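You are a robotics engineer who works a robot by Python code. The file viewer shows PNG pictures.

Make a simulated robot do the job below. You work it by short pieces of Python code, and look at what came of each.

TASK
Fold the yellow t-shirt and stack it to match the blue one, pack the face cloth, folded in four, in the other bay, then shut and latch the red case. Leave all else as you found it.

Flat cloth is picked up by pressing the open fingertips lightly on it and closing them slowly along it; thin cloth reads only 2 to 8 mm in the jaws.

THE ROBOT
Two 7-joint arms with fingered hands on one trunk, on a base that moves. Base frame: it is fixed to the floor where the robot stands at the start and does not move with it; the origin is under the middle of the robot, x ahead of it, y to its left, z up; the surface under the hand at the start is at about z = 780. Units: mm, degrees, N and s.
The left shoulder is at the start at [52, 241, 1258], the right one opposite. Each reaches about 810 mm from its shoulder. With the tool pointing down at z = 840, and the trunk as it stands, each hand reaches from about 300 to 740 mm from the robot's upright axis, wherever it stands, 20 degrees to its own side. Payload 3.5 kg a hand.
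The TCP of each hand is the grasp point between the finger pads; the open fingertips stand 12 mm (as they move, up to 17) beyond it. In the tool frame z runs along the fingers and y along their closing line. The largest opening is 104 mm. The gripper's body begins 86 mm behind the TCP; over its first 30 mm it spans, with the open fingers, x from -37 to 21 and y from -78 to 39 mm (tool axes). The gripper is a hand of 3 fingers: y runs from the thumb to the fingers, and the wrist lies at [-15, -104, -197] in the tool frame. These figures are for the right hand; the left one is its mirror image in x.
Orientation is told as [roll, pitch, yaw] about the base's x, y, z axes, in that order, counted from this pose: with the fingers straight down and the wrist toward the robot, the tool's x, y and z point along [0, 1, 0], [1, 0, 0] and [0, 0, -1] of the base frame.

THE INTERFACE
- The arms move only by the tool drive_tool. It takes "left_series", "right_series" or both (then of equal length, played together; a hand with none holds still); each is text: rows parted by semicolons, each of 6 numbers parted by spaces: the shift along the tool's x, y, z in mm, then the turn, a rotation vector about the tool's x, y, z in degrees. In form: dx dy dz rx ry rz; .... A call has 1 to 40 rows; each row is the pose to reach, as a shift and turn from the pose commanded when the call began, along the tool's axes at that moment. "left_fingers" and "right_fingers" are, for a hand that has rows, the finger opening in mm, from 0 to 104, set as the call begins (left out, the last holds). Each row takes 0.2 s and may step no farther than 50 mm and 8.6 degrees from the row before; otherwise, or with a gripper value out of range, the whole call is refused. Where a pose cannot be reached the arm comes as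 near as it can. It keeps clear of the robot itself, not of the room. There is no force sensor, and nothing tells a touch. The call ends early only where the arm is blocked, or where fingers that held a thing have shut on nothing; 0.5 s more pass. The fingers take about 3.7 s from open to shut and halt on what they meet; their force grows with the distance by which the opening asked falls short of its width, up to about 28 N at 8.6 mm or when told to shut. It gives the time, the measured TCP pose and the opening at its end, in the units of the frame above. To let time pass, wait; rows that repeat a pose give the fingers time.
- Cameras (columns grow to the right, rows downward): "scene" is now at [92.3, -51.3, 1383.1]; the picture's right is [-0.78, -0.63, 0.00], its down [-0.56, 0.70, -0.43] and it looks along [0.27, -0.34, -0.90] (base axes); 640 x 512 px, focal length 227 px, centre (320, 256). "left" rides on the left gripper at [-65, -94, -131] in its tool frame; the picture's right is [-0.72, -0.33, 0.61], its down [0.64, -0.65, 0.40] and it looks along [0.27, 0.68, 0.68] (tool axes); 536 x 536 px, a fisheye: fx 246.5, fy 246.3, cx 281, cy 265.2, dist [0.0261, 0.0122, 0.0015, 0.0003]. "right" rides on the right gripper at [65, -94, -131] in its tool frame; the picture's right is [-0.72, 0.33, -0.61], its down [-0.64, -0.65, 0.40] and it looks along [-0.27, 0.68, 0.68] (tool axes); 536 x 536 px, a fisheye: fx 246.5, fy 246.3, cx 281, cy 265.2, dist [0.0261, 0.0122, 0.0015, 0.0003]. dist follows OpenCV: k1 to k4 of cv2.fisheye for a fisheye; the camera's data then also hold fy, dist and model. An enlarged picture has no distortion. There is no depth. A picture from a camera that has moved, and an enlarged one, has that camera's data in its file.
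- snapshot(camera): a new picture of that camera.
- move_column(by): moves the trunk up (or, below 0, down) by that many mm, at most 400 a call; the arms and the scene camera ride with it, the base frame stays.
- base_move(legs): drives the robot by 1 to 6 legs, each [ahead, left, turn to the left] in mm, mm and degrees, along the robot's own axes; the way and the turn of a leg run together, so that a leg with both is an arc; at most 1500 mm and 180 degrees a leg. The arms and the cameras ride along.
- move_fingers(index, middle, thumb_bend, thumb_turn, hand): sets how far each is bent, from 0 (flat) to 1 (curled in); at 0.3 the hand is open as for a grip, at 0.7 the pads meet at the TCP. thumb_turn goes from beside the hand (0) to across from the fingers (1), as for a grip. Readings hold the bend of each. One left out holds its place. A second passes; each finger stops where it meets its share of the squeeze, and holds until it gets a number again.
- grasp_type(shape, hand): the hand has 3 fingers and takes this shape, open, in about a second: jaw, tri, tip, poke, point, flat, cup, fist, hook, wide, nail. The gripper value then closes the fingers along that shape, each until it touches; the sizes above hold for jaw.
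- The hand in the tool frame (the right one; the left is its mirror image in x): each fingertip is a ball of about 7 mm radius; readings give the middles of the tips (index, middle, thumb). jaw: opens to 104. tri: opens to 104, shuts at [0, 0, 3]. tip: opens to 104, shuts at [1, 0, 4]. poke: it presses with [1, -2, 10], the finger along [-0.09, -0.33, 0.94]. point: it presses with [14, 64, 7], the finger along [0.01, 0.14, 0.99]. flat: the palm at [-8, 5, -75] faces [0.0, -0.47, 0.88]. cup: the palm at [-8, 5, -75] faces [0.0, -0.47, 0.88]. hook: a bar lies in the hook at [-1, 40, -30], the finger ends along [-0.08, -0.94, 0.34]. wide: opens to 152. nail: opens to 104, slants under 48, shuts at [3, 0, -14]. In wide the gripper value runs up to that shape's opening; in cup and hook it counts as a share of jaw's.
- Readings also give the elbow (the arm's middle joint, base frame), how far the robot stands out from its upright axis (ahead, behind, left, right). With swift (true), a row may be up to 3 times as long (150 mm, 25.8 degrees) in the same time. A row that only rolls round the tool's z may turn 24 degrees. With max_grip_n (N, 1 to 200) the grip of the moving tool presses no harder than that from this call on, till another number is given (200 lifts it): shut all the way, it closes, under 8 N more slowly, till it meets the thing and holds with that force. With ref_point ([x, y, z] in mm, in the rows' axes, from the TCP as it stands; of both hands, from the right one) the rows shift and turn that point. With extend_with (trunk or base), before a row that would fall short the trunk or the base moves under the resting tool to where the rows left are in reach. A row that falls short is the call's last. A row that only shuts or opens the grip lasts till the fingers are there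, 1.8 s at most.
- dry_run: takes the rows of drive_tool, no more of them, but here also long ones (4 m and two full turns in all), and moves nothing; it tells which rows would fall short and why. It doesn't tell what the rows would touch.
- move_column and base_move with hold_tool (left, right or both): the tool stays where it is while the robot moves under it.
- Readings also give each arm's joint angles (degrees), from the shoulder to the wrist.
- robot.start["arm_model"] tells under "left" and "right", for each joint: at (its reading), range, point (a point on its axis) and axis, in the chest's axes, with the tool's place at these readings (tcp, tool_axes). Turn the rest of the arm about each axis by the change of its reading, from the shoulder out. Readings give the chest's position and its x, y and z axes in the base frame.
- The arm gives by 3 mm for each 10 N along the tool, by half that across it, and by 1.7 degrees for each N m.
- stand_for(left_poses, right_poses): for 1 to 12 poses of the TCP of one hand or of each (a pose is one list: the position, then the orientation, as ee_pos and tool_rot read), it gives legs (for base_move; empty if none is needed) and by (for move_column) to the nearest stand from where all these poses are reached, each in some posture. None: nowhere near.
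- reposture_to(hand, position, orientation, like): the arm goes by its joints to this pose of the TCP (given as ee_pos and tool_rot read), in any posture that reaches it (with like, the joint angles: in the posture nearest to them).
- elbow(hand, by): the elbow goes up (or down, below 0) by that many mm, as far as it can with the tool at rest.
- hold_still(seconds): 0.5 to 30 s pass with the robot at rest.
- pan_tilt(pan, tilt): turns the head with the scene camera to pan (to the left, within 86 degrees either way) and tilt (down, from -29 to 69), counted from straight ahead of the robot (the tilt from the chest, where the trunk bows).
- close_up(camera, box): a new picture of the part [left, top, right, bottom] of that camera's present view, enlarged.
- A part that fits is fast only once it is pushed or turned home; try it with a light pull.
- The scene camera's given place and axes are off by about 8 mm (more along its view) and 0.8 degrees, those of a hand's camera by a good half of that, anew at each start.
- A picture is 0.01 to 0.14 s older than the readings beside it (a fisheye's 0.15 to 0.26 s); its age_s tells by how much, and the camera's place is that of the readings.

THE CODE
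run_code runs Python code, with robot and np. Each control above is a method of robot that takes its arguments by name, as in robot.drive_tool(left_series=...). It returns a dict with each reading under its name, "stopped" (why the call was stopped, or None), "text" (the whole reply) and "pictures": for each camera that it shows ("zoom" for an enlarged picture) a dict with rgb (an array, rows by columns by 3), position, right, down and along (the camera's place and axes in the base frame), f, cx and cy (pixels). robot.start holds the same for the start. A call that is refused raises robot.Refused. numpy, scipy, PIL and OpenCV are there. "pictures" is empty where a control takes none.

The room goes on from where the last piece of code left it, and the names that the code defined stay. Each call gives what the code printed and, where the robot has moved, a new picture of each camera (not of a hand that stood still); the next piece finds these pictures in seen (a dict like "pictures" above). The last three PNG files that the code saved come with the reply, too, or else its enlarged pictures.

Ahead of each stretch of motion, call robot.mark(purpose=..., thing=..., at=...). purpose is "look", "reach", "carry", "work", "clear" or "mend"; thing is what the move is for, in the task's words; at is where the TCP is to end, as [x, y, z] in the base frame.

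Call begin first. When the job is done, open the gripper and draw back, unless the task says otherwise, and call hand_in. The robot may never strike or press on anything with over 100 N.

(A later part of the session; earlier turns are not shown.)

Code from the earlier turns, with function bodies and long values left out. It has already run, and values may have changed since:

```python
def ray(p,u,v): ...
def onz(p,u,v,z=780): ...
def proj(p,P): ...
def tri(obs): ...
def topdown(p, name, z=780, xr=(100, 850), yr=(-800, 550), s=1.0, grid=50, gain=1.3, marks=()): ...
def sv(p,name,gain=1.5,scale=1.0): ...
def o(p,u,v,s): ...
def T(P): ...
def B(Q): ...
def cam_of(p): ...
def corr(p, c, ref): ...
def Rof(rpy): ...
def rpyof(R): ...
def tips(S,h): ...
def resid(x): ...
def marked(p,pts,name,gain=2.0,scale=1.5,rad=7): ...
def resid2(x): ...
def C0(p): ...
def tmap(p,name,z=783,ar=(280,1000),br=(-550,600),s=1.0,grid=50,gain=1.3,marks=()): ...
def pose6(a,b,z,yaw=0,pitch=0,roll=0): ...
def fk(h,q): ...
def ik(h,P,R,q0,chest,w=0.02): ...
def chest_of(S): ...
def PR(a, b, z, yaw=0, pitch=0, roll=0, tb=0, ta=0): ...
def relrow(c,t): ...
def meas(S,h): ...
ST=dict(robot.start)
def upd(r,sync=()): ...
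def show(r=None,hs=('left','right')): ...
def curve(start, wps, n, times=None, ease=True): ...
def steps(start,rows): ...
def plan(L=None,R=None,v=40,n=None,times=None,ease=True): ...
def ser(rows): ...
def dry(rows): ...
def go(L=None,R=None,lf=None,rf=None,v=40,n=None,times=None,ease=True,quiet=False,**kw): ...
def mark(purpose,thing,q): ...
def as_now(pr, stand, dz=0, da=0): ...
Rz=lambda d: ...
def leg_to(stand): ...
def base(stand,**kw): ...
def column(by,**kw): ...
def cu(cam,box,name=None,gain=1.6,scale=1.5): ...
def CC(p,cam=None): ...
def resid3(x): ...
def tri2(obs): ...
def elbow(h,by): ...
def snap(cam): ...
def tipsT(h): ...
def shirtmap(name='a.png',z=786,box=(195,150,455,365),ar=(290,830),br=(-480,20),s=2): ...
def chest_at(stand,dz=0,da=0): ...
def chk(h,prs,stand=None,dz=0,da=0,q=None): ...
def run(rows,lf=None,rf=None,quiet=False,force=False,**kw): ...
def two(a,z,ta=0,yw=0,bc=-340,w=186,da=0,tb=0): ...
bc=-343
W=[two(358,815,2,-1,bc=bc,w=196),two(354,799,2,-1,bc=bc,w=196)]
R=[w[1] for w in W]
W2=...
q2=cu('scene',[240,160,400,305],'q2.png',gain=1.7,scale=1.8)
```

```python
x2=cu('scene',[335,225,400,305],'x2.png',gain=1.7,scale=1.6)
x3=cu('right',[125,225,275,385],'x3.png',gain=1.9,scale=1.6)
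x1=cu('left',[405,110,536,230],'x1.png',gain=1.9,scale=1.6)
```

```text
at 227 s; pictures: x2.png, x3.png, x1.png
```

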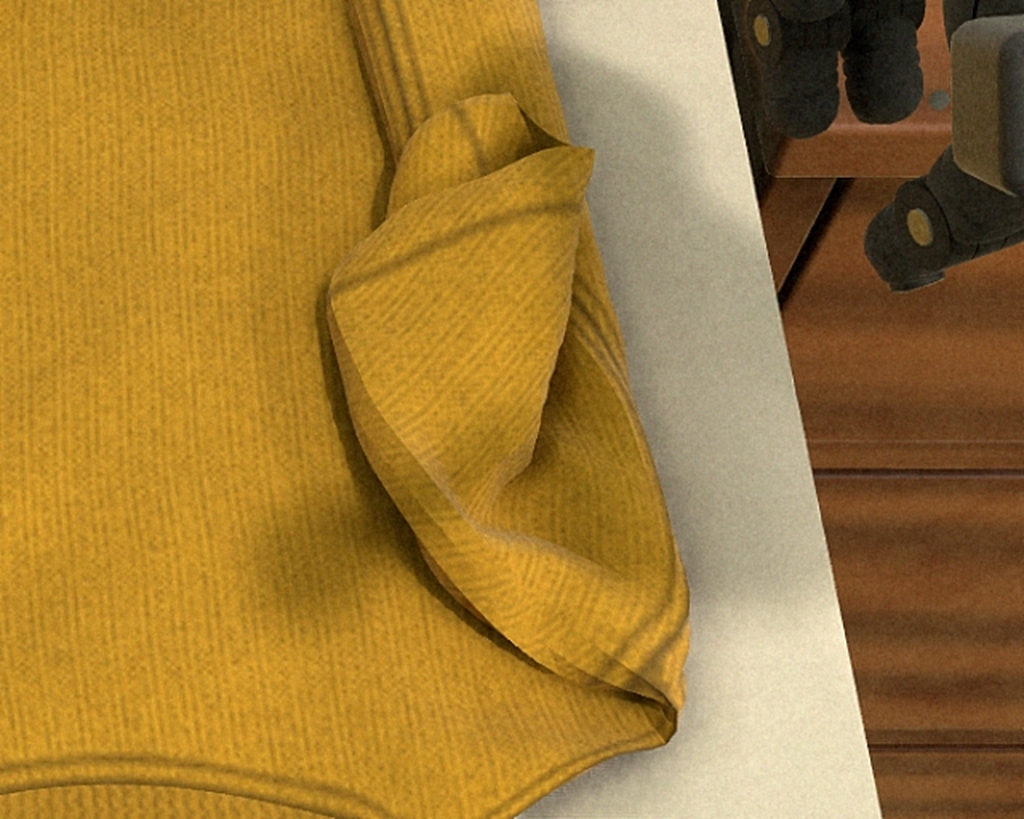

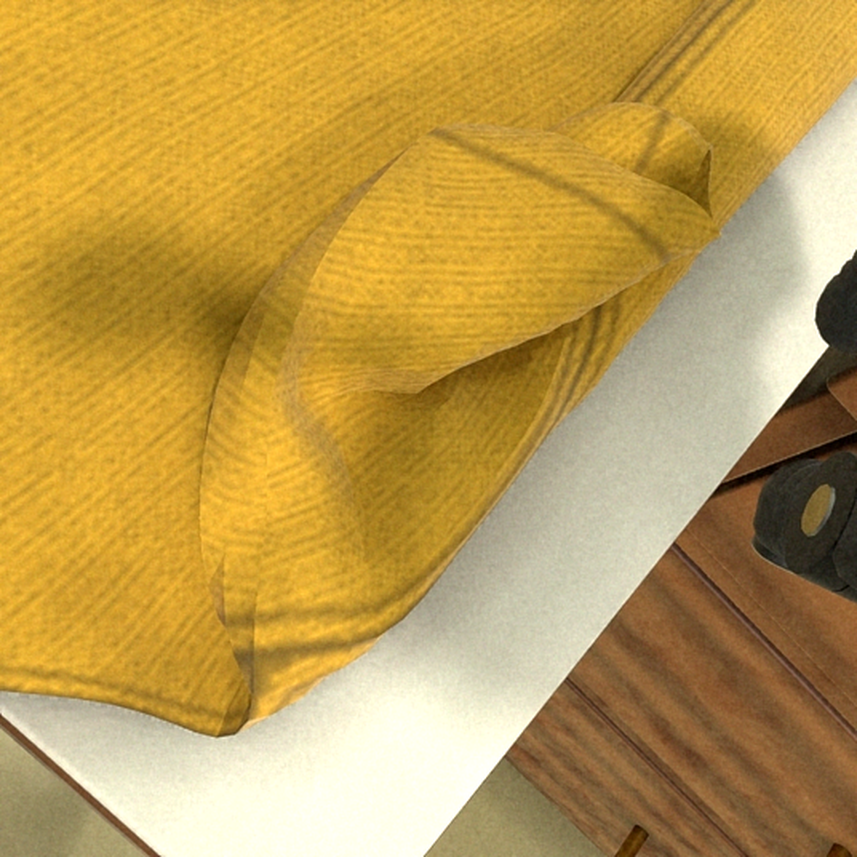

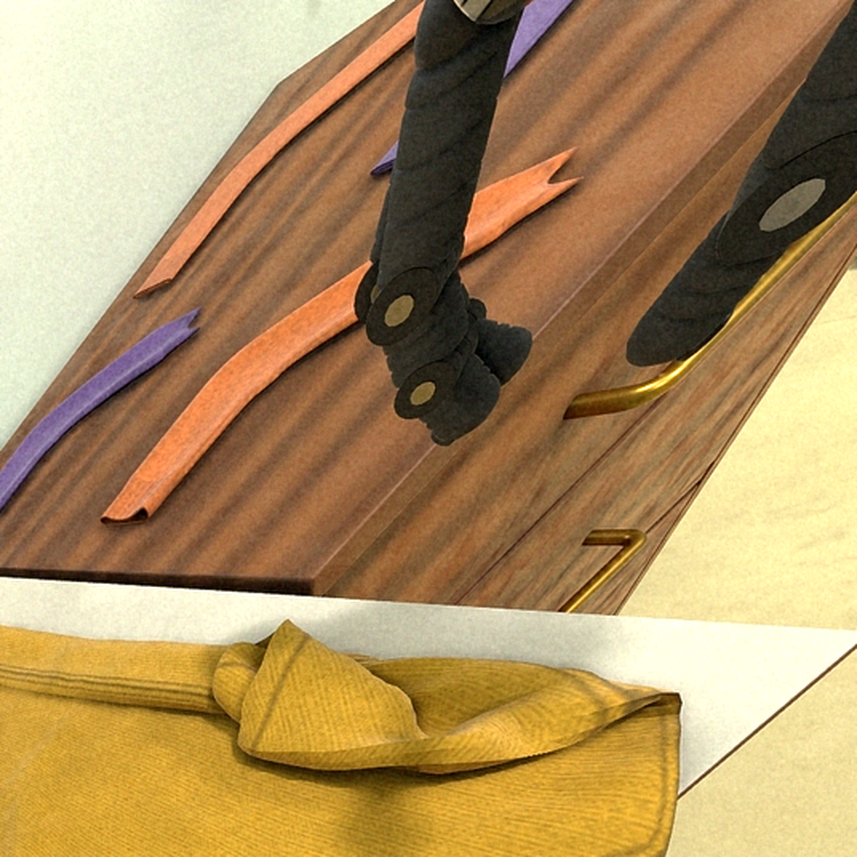

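```python
w2=cu('scene',[245,225,310,305],'w2.png',gain=1.7,scale=1.6)
w1=cu('left',[275,250,425,390],'w1.png',gain=1.9,scale=1.6)
w3=cu('right',[10,95,150,215],'w3.png',gain=1.9,scale=1.6)
```

```text
at 227 s; pictures: w2.png, w1.png, w3.png
```

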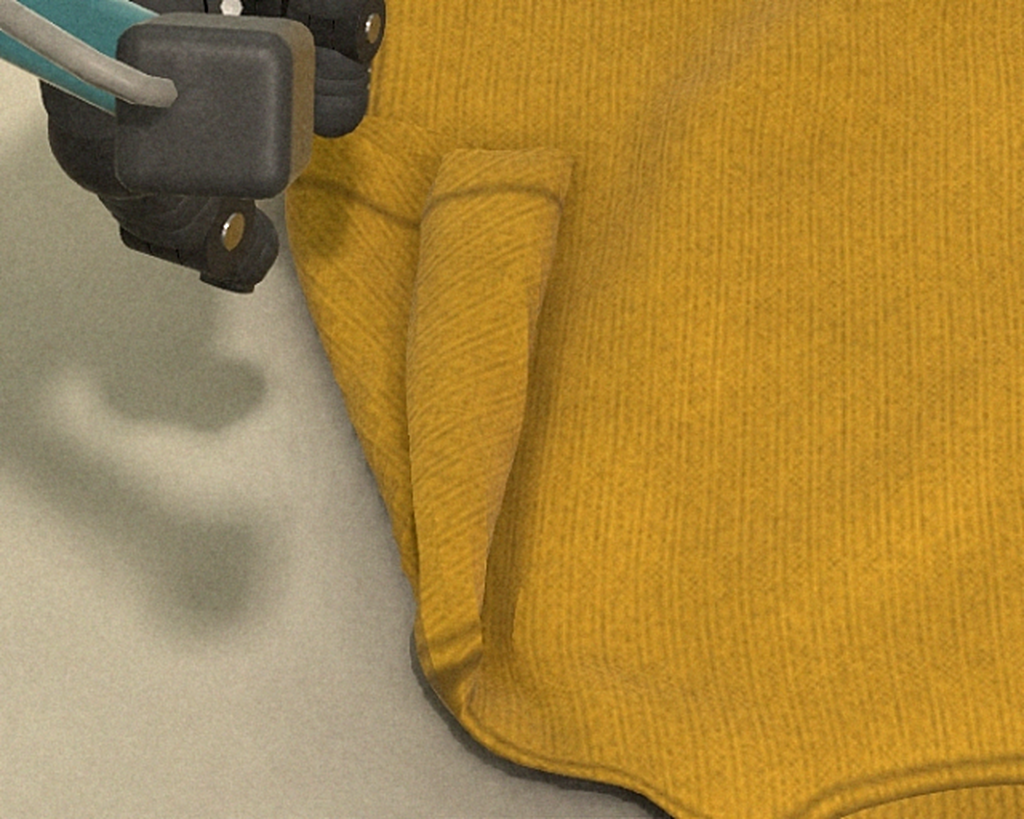

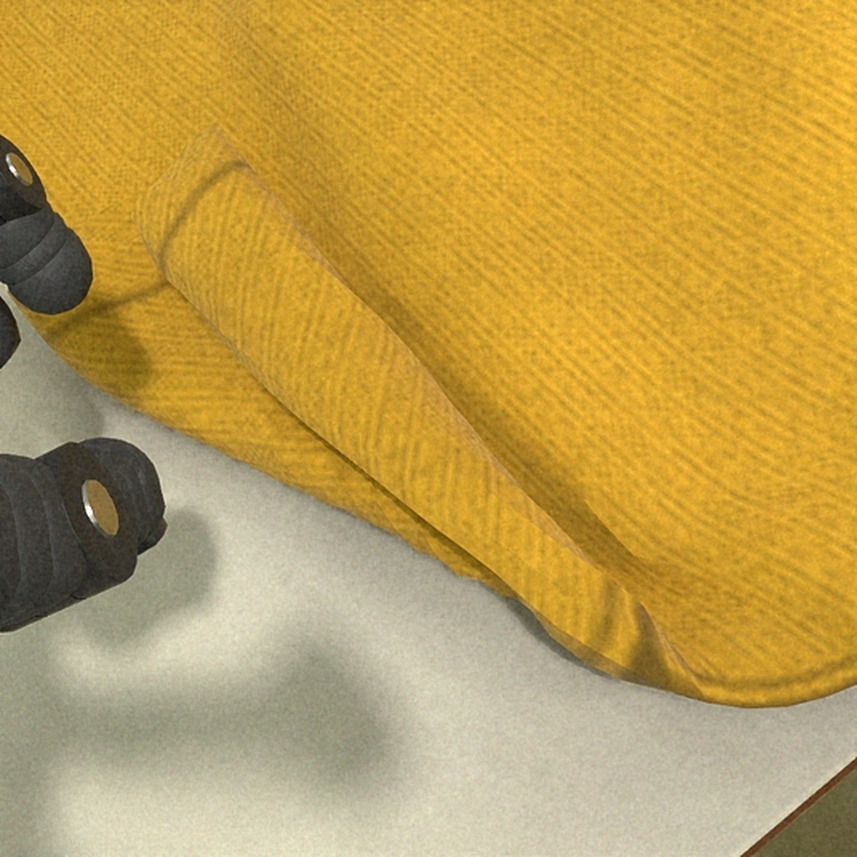

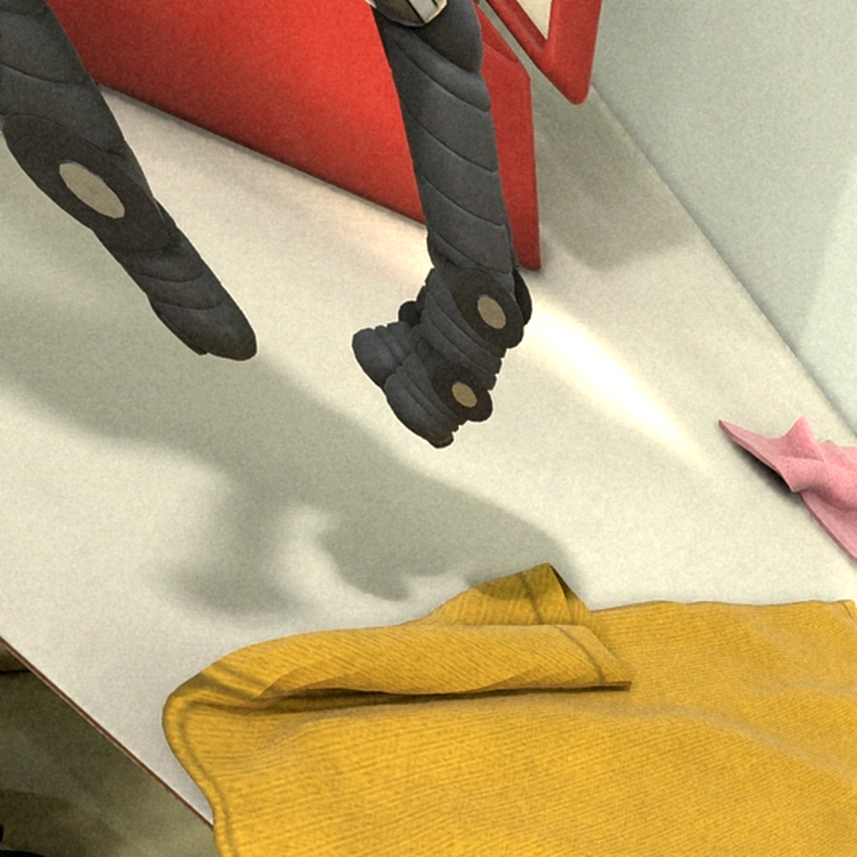

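```python
s=1.6
for nm,(p2,p1,p3) in dict(peak=((594,149),(288,619),(720,235)),peak_st=((583,203),(305,637),(670,260)),lowend=((532,463),(418,725),(415,393)),Cst=((333,290),(248,752),(435,132)),ridge=((478,528),(440,742),(292,400)),loop=((678,712),(680,695),(252,718)),under=((512,95),(240,645),(710,148))).items():
    print(nm,tri2([o(x1,*p1,s),o(x3,*p3,s),o(x2,*p2,s)]))
for nm,(p2,p1,p3) in dict(C=((575,155),(220,123),(632,684)),Cst=((560,205),(247,163),(603,684)),foldst=((422,215),(163,265),(553,627)),foldend=((443,155),(138,200),(585,628))).items():
    print(nm,tri2([o(w1,*p1,s),o(w3,*p3,s),o(w2,*p2,s)]))
S2=(25,-323,0)
chk('right',[PR(458,-445,812,75),PR(450,-320,800,75),PR(462,-210,795,70),PR(450,-365,805,70)],stand=S2)
chk('left',[PR(680,-194,792,-70),PR(680,-240,840,-70),PR(680,-285,800,-70,tb=-15)],stand=S2)
```

```text
peak (array([ 461.3, -452.2,  807. ]), array([3.2, 1.4, 1.9]))
peak_st (array([ 450. , -449. ,  800.9]), array([3.1, 1.5, 1.6]))
lowend (array([ 390.3, -433.3,  780.1]), array([1.5, 0.7, 1.1]))
Cst (array([ 435.2, -391. ,  786.7]), array([3.2, 1.5, 1.8]))
ridge (array([ 371.7, -418.7,  789. ]), array([2.8, 1.6, 1.2]))
loop (array([ 329.7, -457.1,  787. ]), array([1.6, 0.5, 1.2]))
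under (array([ 475.5, -434.7,  807.1]), array([1.1, 0.6, 1.1]))
C (array([ 473.8, -229.5,  786.1]), array([3.5, 1.7, 1.8]))
Cst (array([ 459.6, -227. ,  785.9]), array([4.1, 1.9, 2.2]))
foldst (array([ 455.2, -195.8,  790.4]), array([3.4, 0.3, 3.5]))
foldend (array([ 468. , -201.7,  796. ]), array([4.6, 1.4, 3.4]))
   right err 0.0 q [83, 55, -88, 121, 81, -48, -12] elbow [ 309.4 -791.6 1045.9] wrist [ 445.5 -549.8 1009.2] cam [ 370.9 -519.   943. ]
   right err 0.0 q [81, 32, -88, 115, 64, -53, 10] elbow [ 375.5 -697.4 1010.8] wrist [ 437.5 -424.8  997.2] cam [ 362.9 -394.   931. ]
   right err 0.0 q [80, 11, -88, 100, 55, -56, 21] elbow [ 403.  -590.7  995.8] wrist [ 440.5 -313.3  992.2] cam [ 368.8 -276.1  926. ]
   right err 0.0 q [80, 41, -87, 121, 63, -52, 12] elbow [ 352.5 -737.2 1018.3] wrist [ 428.5 -468.3 1002.2] cam [ 356.8 -431.1  936. ]
   left err 0.1 q [77, 19, -56, 51, 85, -67, -52] elbow [393.   -2.2 996.3] wrist [658.5 -90.7 989.3] cam [ 586.8 -127.9  923. ]
   left err 0.0 q [81, 16, -58, 54, 83, -69, -43] elbow [ 404.8  -20.2 1016.3] wrist [ 658.6 -136.7 1037.3] cam [ 586.8 -173.9  971. ]
   left err 0.0 q [73, 11, -50, 45, 91, -61, -56] elbow [394.2 -43.2 979.8] wrist [ 658.5 -134.1  963.8] cam [ 586.8 -187.2  909.4]
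at 227 s; pictures: none, as the robot has not moved
```

```python
mark('mend','yellow t-shirt',(460,-437,803))
L=[PR(456,-207,835,0),PR(458,-208,798,0)]; R=[PR(458,-440,840,5),PR(460,-436,803,5)]
go(L,R,lf=32,rf=38,n=7)
print(tipsT('left'),tipsT('right'))
```

```text
left tcp [ 457.3 -208.5  798.5] err [-0.7 -0.5  0.5] rpyT [0.1 0.  0.1] w 32.5 elbow [ 292.5   79.3 1004. ] q [78, 37, -86, 121, 31, -86, 84]
right tcp [ 459.2 -435.8  803.5] err [-0.8  0.2  0.5] rpyT [-0.  -0.1  5. ] w 36.7 elbow [ 297.7 -730.5 1040. ] q [87, 40, -95, 122, 35, -78, 85]
t 228.8 base [ -41.2 -323. ] -0.1 chest [  37.2 -320.2 1113. ] travel [-207.0, 547.0]
[[ 481.4 -214.7  794.6]
 [ 480.  -197.4  794.4]
 [ 433.7 -208.8  795.7]] [[ 484.8 -427.3  799.4]
 [ 486.7 -444.3  798.3]
 [ 432.3 -439.1  800. ]]
at 229 s; pictures: scene, right, left
```

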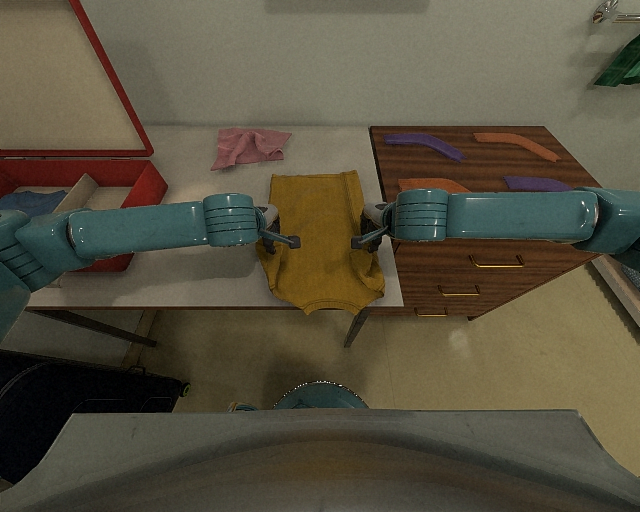

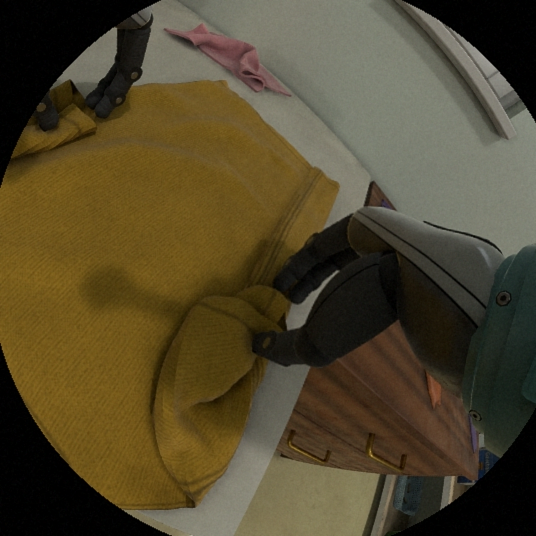

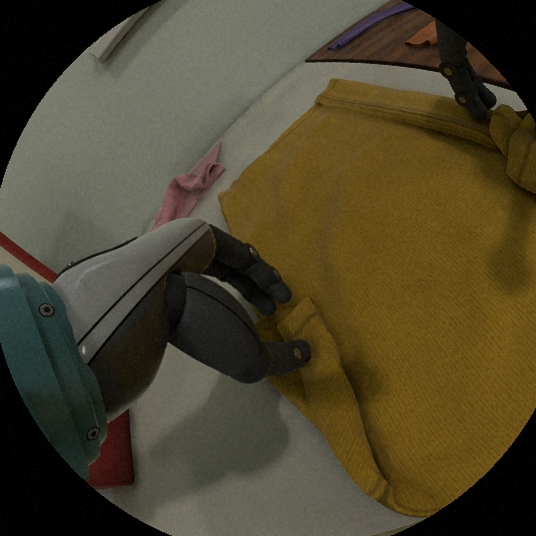

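```python
w1=cu('left',[220,240,380,400],'w1.png',gain=2.0,scale=1.5); x3=cu('right',[190,240,350,400],'x3.png',gain=2.0,scale=1.5); w3=cu('right',[40,90,200,250],'w3.png',gain=2.0,scale=1.5)
```

```text
at 229 s; pictures: w1.png, x3.png, w3.png
```

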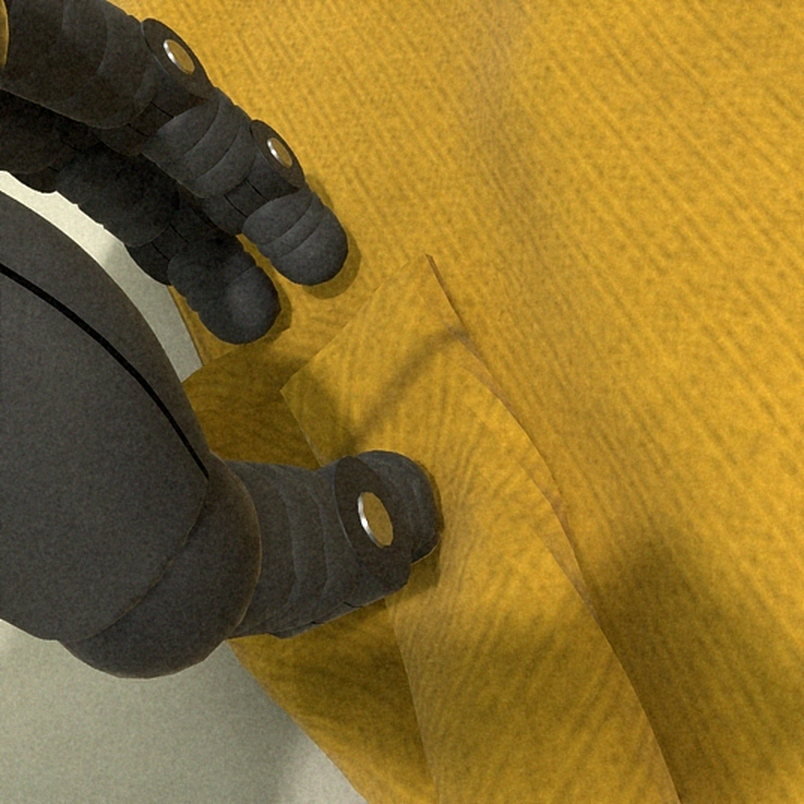

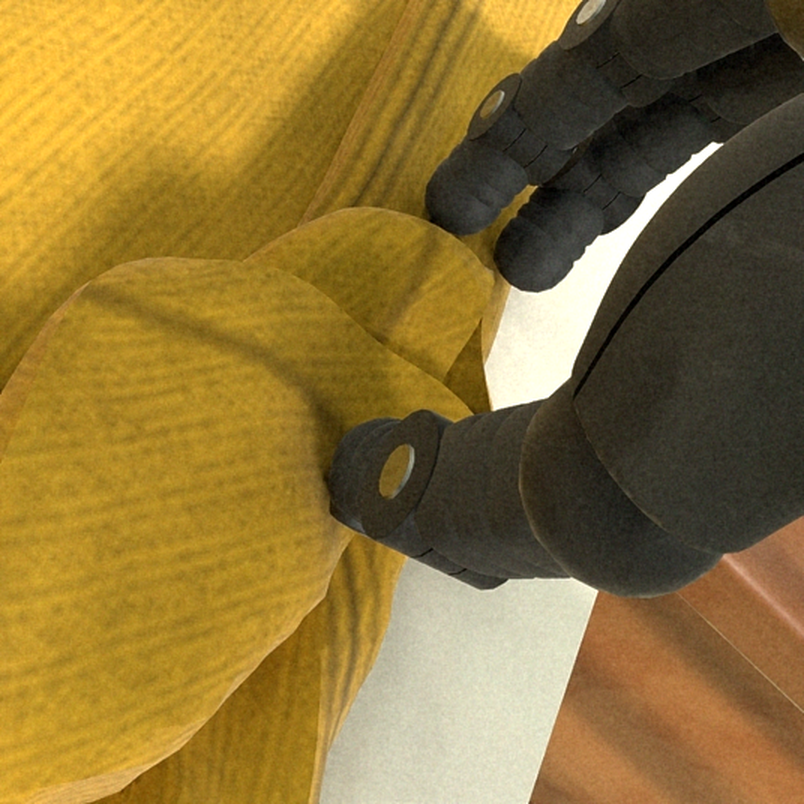

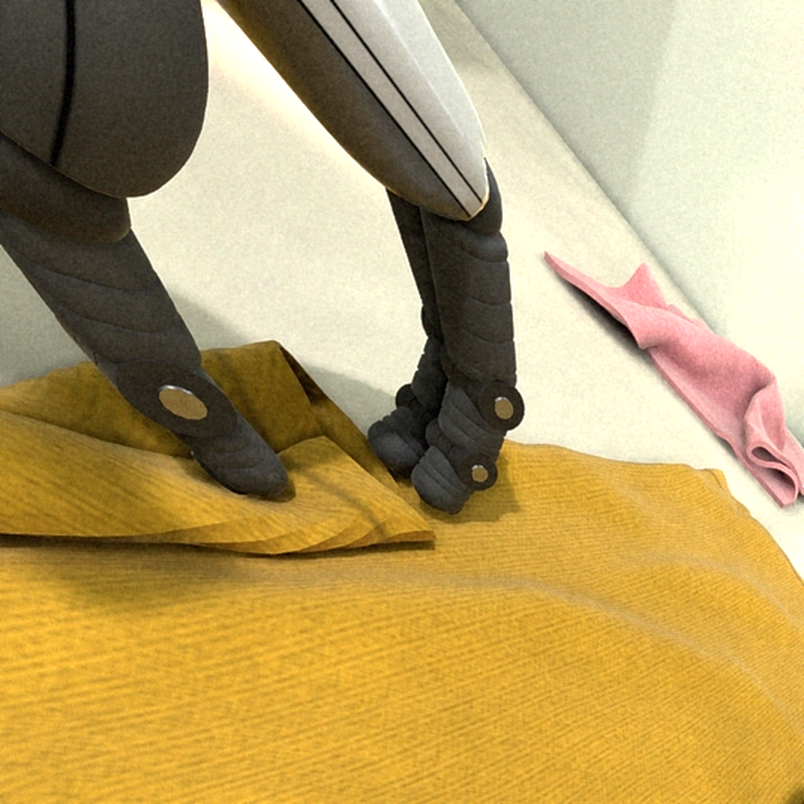

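```python
go([PR(458,-208,796,0),PR(455,-208,796,0)],[PR(460,-435,801,5),PR(458,-435,801,5)],lf=0,rf=0,n=8,times=[1,8],ease=False)
go([PR(450,-210,828,0)],[PR(455,-428,832,5)],n=3)
print(ST['left_fingertips'],ST['right_fingertips'])
```

```text
left tcp [ 454.6 -208.1  797.2] err [-0.4 -0.1  1.2] rpyT [0.  0.  0.2] w 0.0 elbow [ 292.2   80.3 1007. ] q [78, 37, -87, 121, 31, -86, 85]
right tcp [ 457.5 -435.   801.5] err [-0.5  0.   0.5] rpyT [ 0.  -0.1  5.1] w 0.0 elbow [ 297.7 -730.5 1038. ] q [86, 40, -95, 122, 34, -78, 85]
t 230.9 base [ -41.2 -323. ] -0.1 chest [  36.9 -320.2 1113.5] travel [-207.0, 547.0]
left tcp [ 449.1 -210.1  828.6] err [-0.9 -0.1  0.6] rpyT [0.1 0.  0.1] w 0.0 elbow [ 297.3   80.8 1018. ] q [81, 37, -84, 125, 35, -90, 85]
right tcp [ 454.2 -428.5  832.1] err [-0.8 -0.5  0.1] rpyT [ 0.  -0.1  5.1] w 0.0 elbow [ 302.3 -728.1 1051. ] q [89, 39, -92, 124, 39, -82, 84]
t 232.2 base [ -41.2 -323. ] -0.1 chest [  37.1 -320.3 1113.5] travel [-207.0, 547.0]
[[-6.7, 4.5, 4.8], [12.7, 0.4, 3.8], [0.9, -6.5, 4.1]] [[6.8, 3.8, 3.6], [-8.6, 4.4, 3.9], [-0.3, -8.1, 2.6]]
at 232 s; pictures: scene, right, left
```

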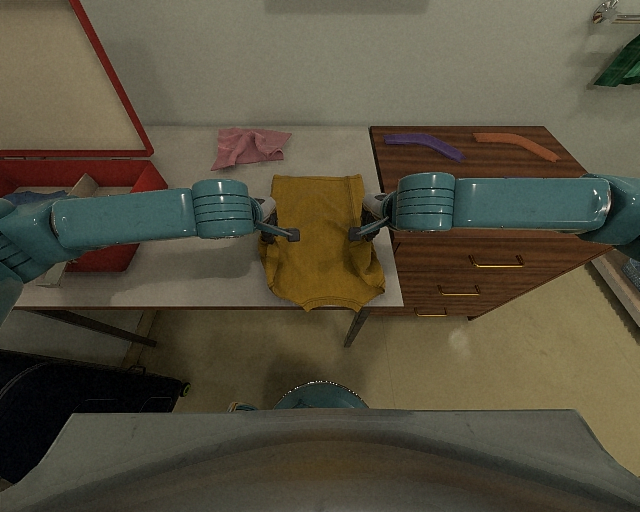

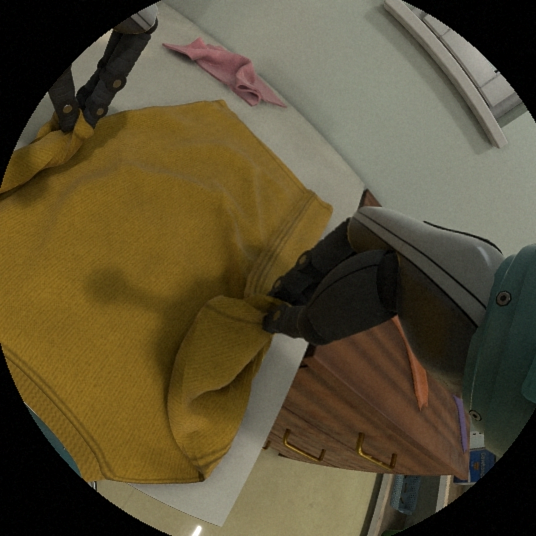

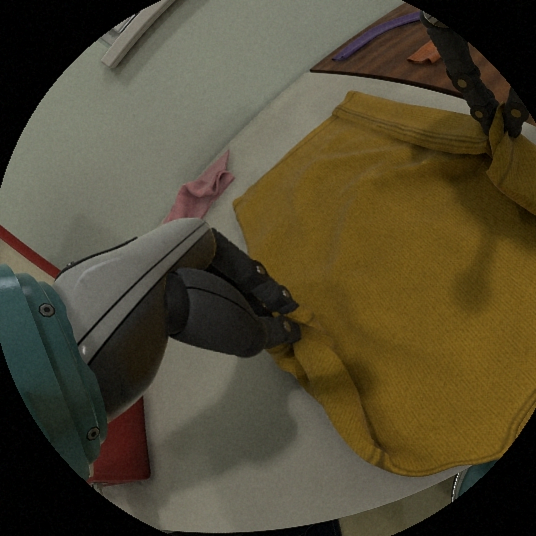

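```python
w3=cu('right',[0,70,200,270],'w3.png',gain=2.0,scale=1.5); x1=cu('left',[370,30,536,220],'x1.png',gain=2.0,scale=1.5); q2=cu('scene',[240,200,400,320],'q2.png',gain=1.7,scale=1.6)
```

```text
at 232 s; pictures: w3.png, x1.png, q2.png
```

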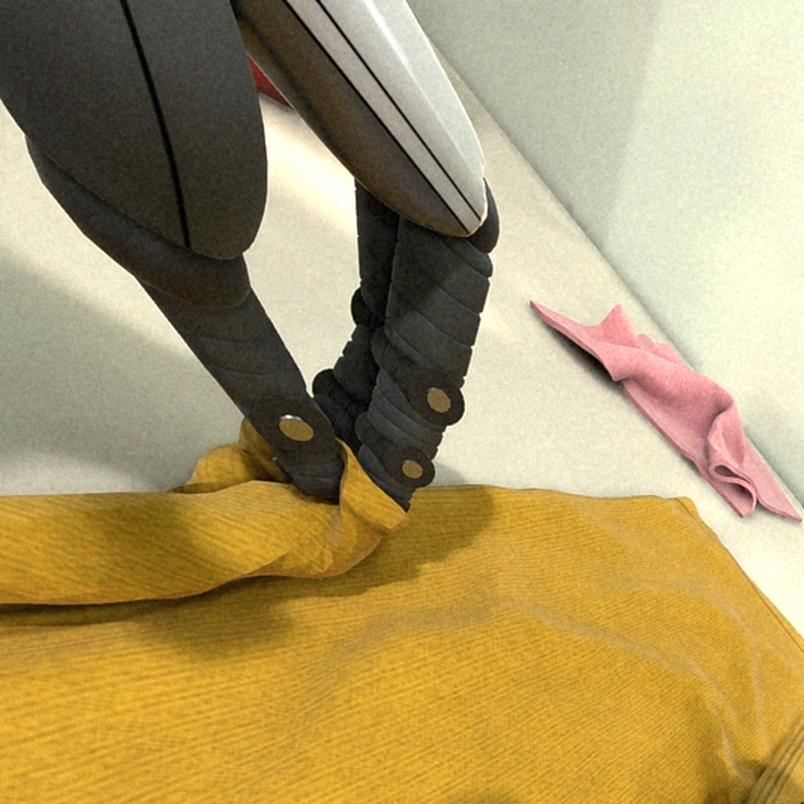

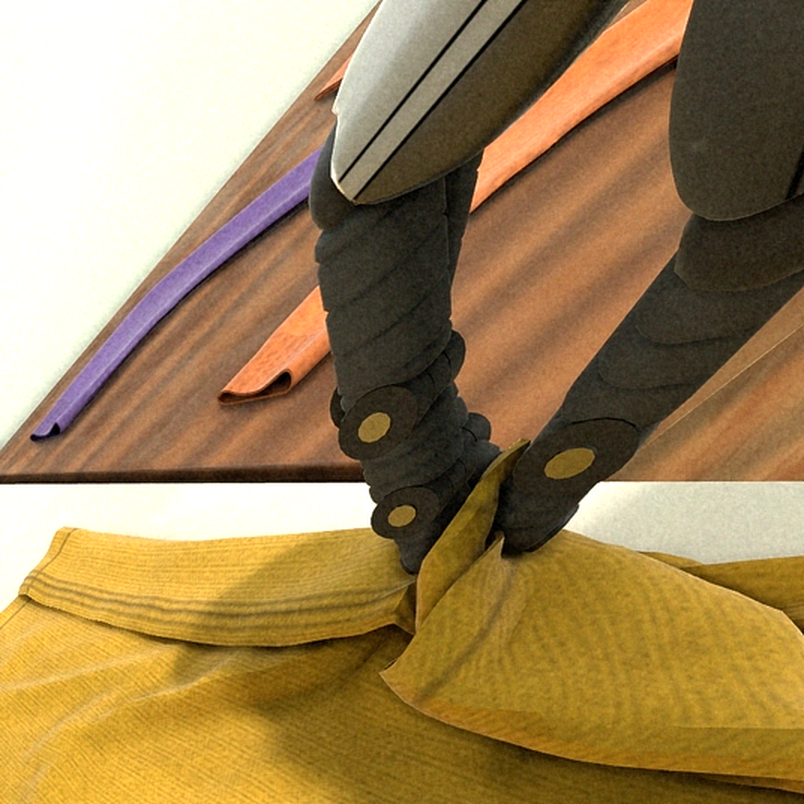

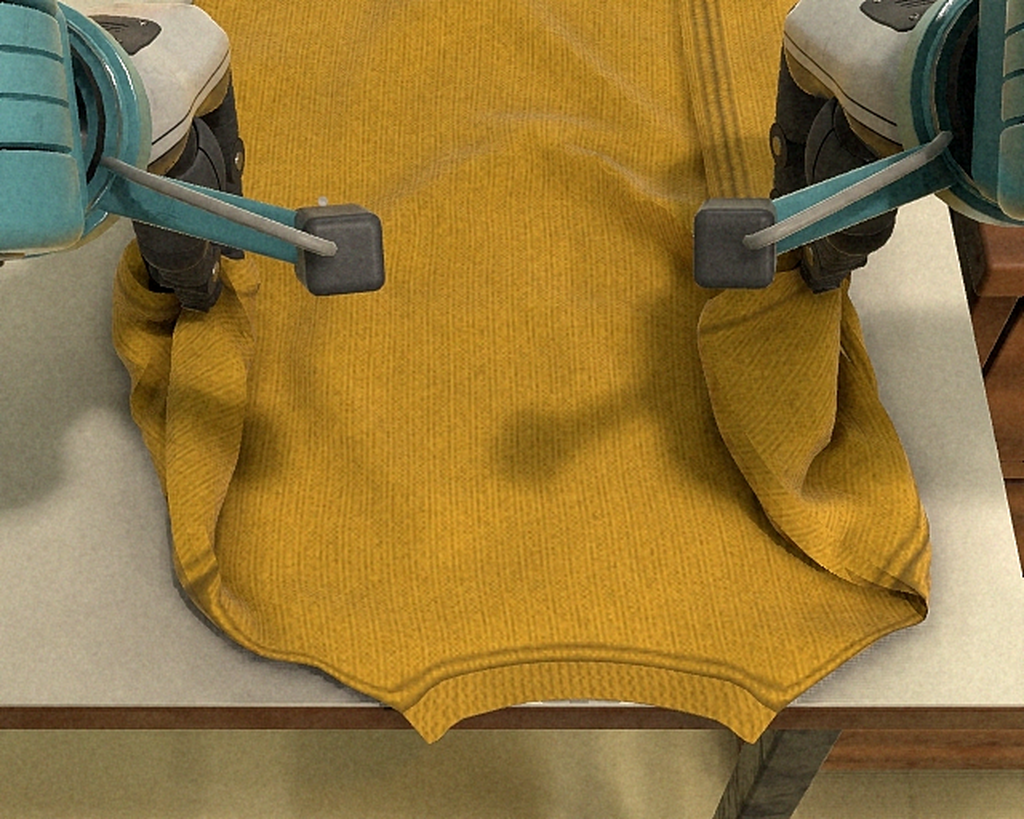

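```python
mark('mend','yellow t-shirt',(452,-330,803))
L=[PR(448,-208,832,-18)]; R=[PR(455,-385,838,22),PR(452,-335,806,42)]
chk('left',L);chk('right',R)
go(L,R,v=22)
```

```text
left err 0.0 q [83, 44, -85, 125, 40, -75, 67] elbow [ 280.6  108.9 1031.7] wrist [ 353.3 -161.4 1029.3] cam [ 338.5 -240.8  963. ]
   right err 0.0 q [91, 36, -93, 120, 43, -72, 70] elbow [ 313.6 -712.5 1057.2] wrist [ 363.8 -438.  1035.2] cam [ 343.5 -359.9  969. ]
   right err 0.0 q [90, 30, -96, 112, 47, -57, 52] elbow [ 325.2 -686.2 1046.4] wrist [ 384.5 -416.  1003.2] cam [ 338.7 -349.6  937. ]
left tcp [ 447.3 -208.8  832.2] err [-0.7 -0.8  0.2] rpyT [ -0.   -0.1 -17.8] w 0.0 elbow [ 281.8  108.5 1033. ] q [83, 44, -86, 126, 40, -75, 68]
right tcp [ 451.3 -335.2  806.3] err [-0.7 -0.2  0.3] rpyT [ 0.1 -0.2 42. ] w 0.0 elbow [ 326.4 -686.6 1049. ] q [91, 30, -97, 112, 47, -56, 53]
t 233.8 base [ -41.2 -323. ] -0.1 chest [  37.4 -320.5 1112.6] travel [-207.0, 547.0]
at 234 s; pictures: scene, right, left
```

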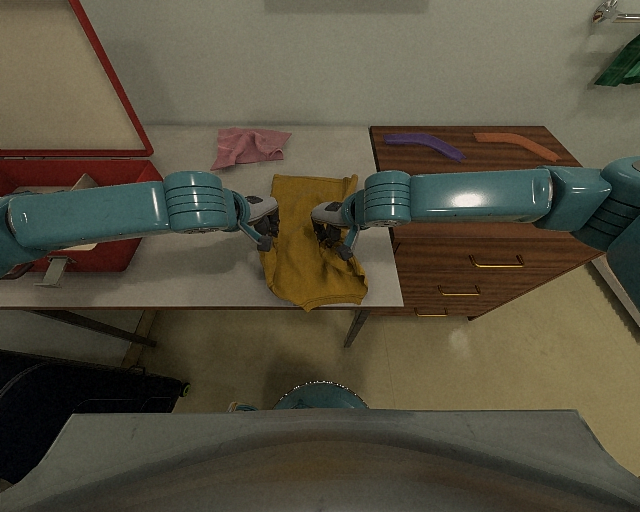

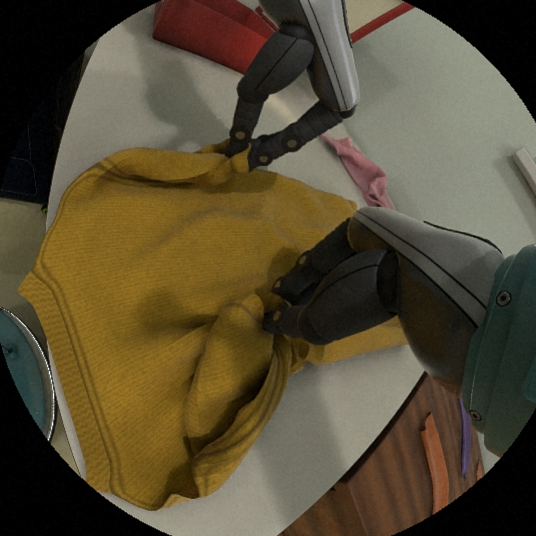

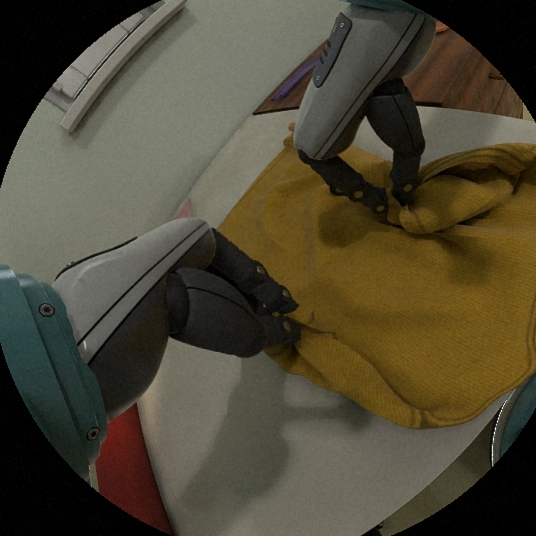

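```python
q2=cu('scene',[240,165,410,320],'q2.png',gain=1.7,scale=1.8)
tmap(CC(q2),'a.png',z=788,ar=(280,780),br=(-510,-130),s=2,grid=20,gain=1.7)
pr_=snap('right'); tmap(pr_,'b.png',z=788,ar=(280,780),br=(-510,-130),s=2,grid=20,gain=1.9)
```

```text
at 234 s; pictures: q2.png, a.png, b.png
```

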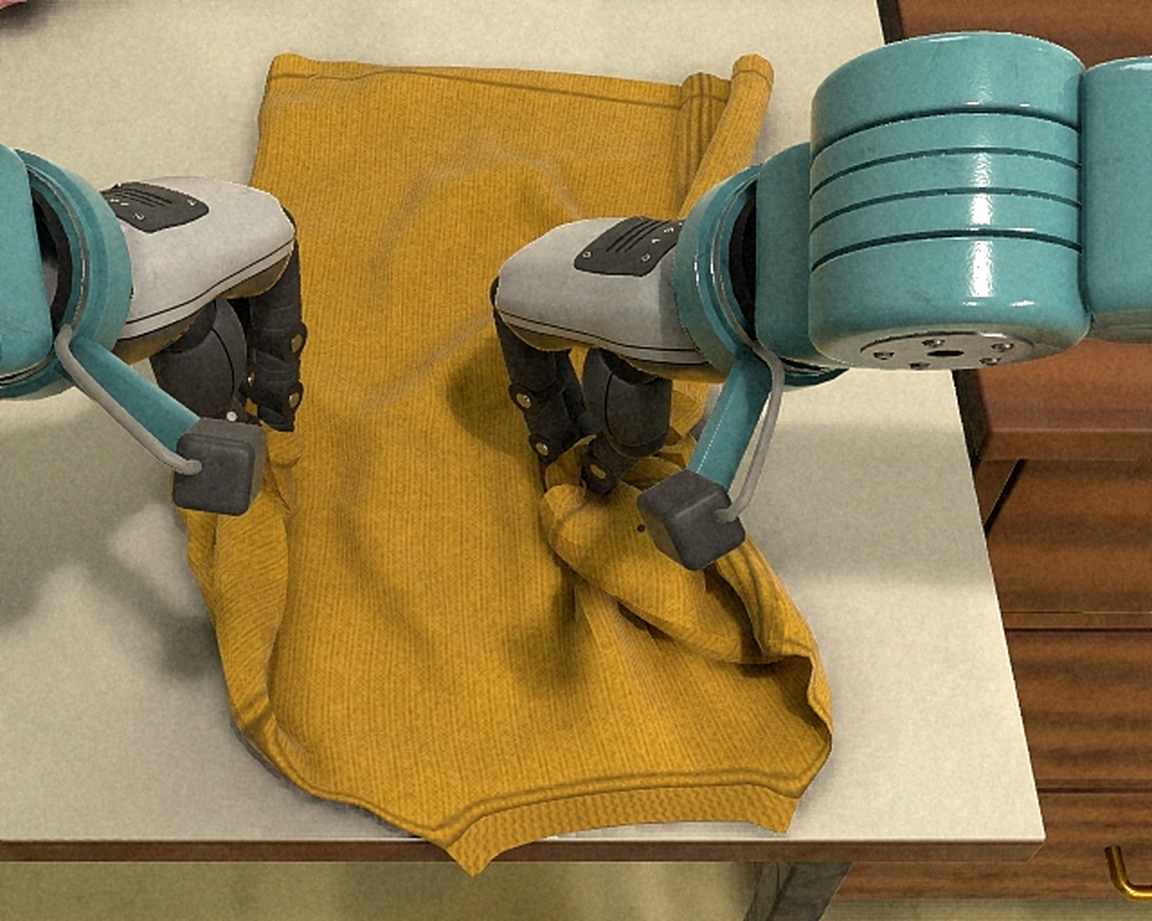

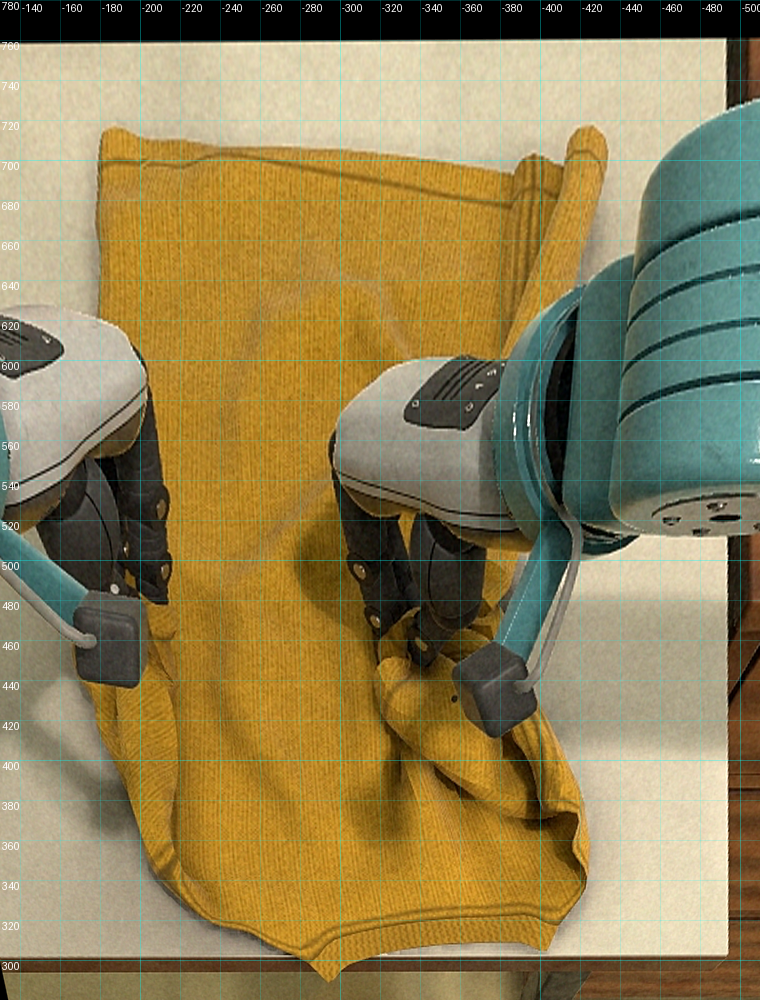

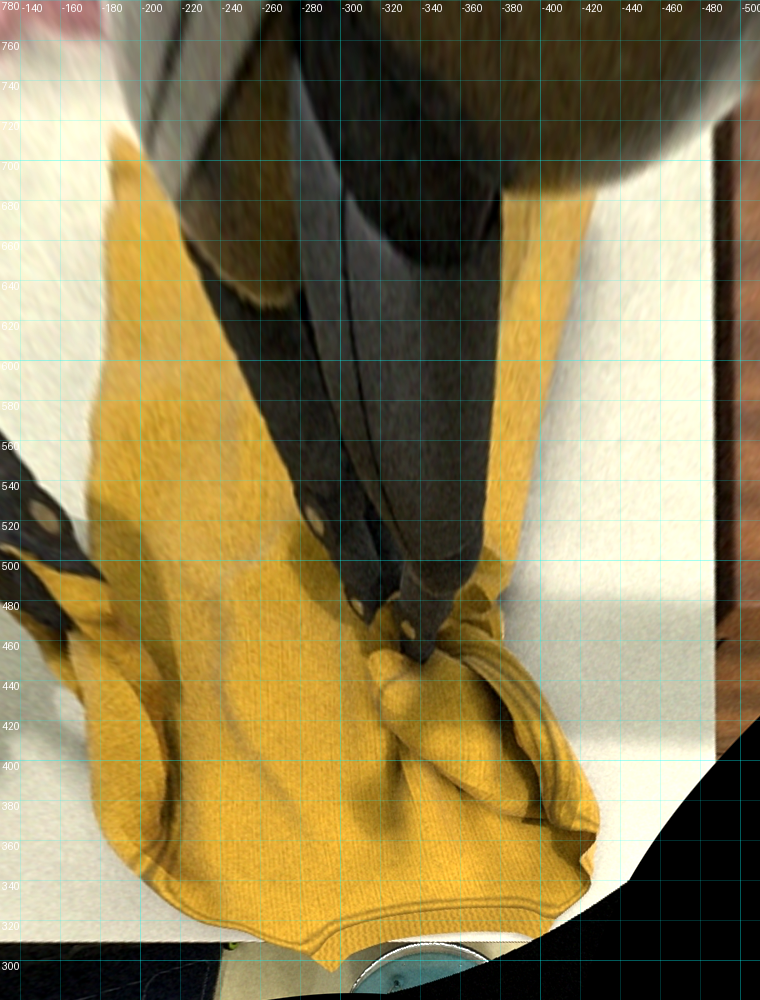

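```python
x1=cu('left',[340,110,536,290],'x1.png',gain=2.0,scale=1.9); x3=cu('right',[130,260,400,530],'x3.png',gain=2.0,scale=1.9)
```

```text
at 234 s; pictures: x1.png, x3.png
```

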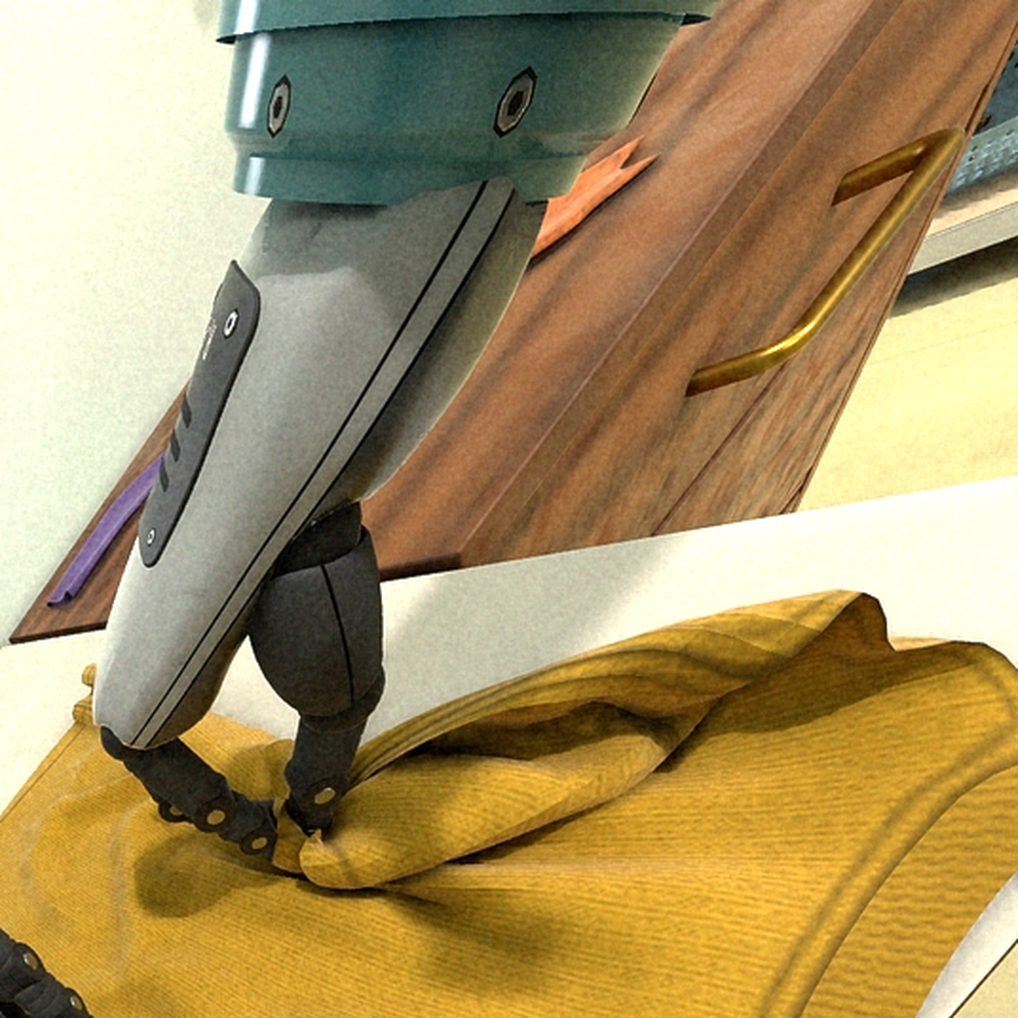

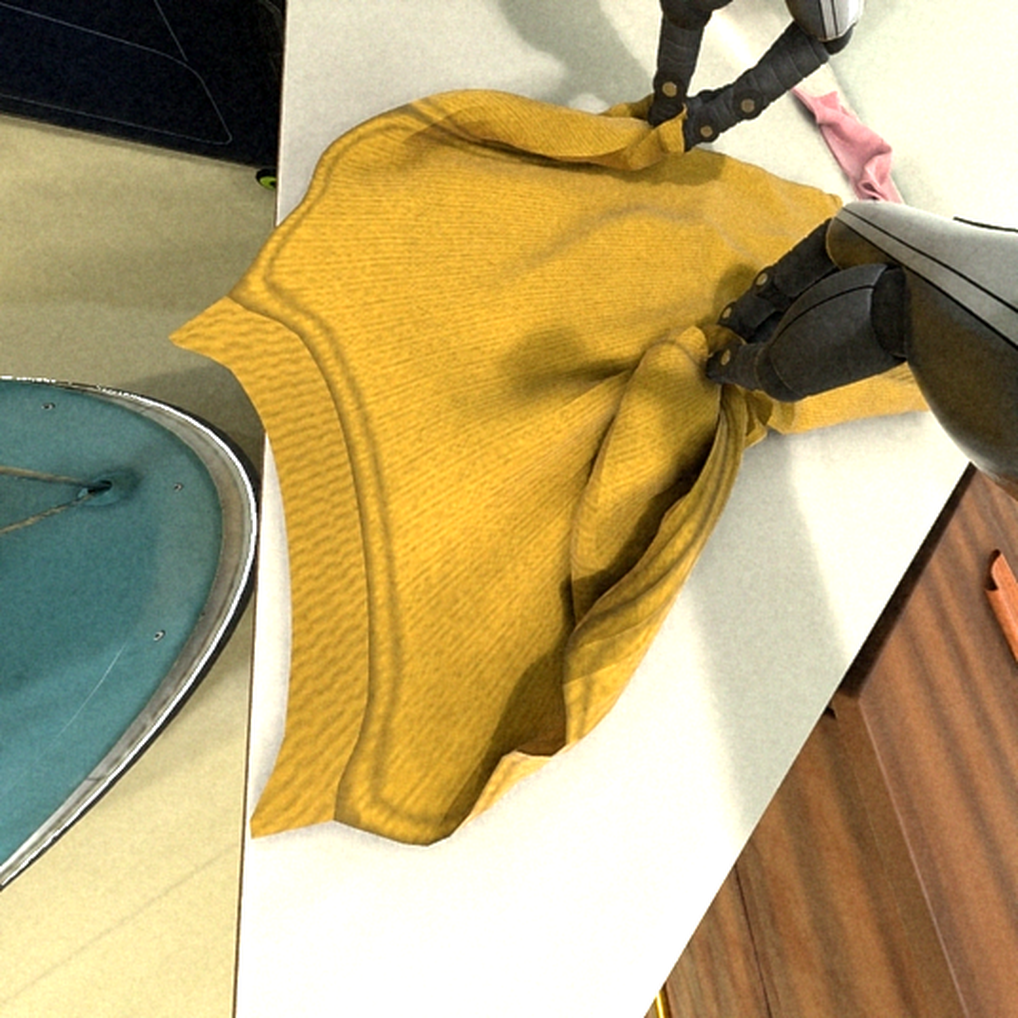

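```python
mark('mend','yellow t-shirt',(464,-440,802))
go(None,[PR(458,-385,812,22),PR(466,-441,803,5)],v=24)
q2=cu('scene',[240,165,410,320],'q2.png',gain=1.7,scale=1.8)
tmap(CC(q2),'a.png',z=788,ar=(280,780),br=(-510,-130),s=2,grid=20,gain=1.7)
```

```text
right tcp [ 465.4 -441.1  803.7] err [-0.6 -0.1  0.7] rpyT [-0.1 -0.1  5.2] w 0.0 elbow [ 294.8 -734.5 1038. ] q [86, 40, -94, 121, 35, -77, 82]
t 236.1 base [ -41.2 -323. ] -0.1 chest [  37.2 -320.2 1113.1] travel [-207.0, 547.0]
at 236 s; pictures: scene, right, q2.png, a.png
```

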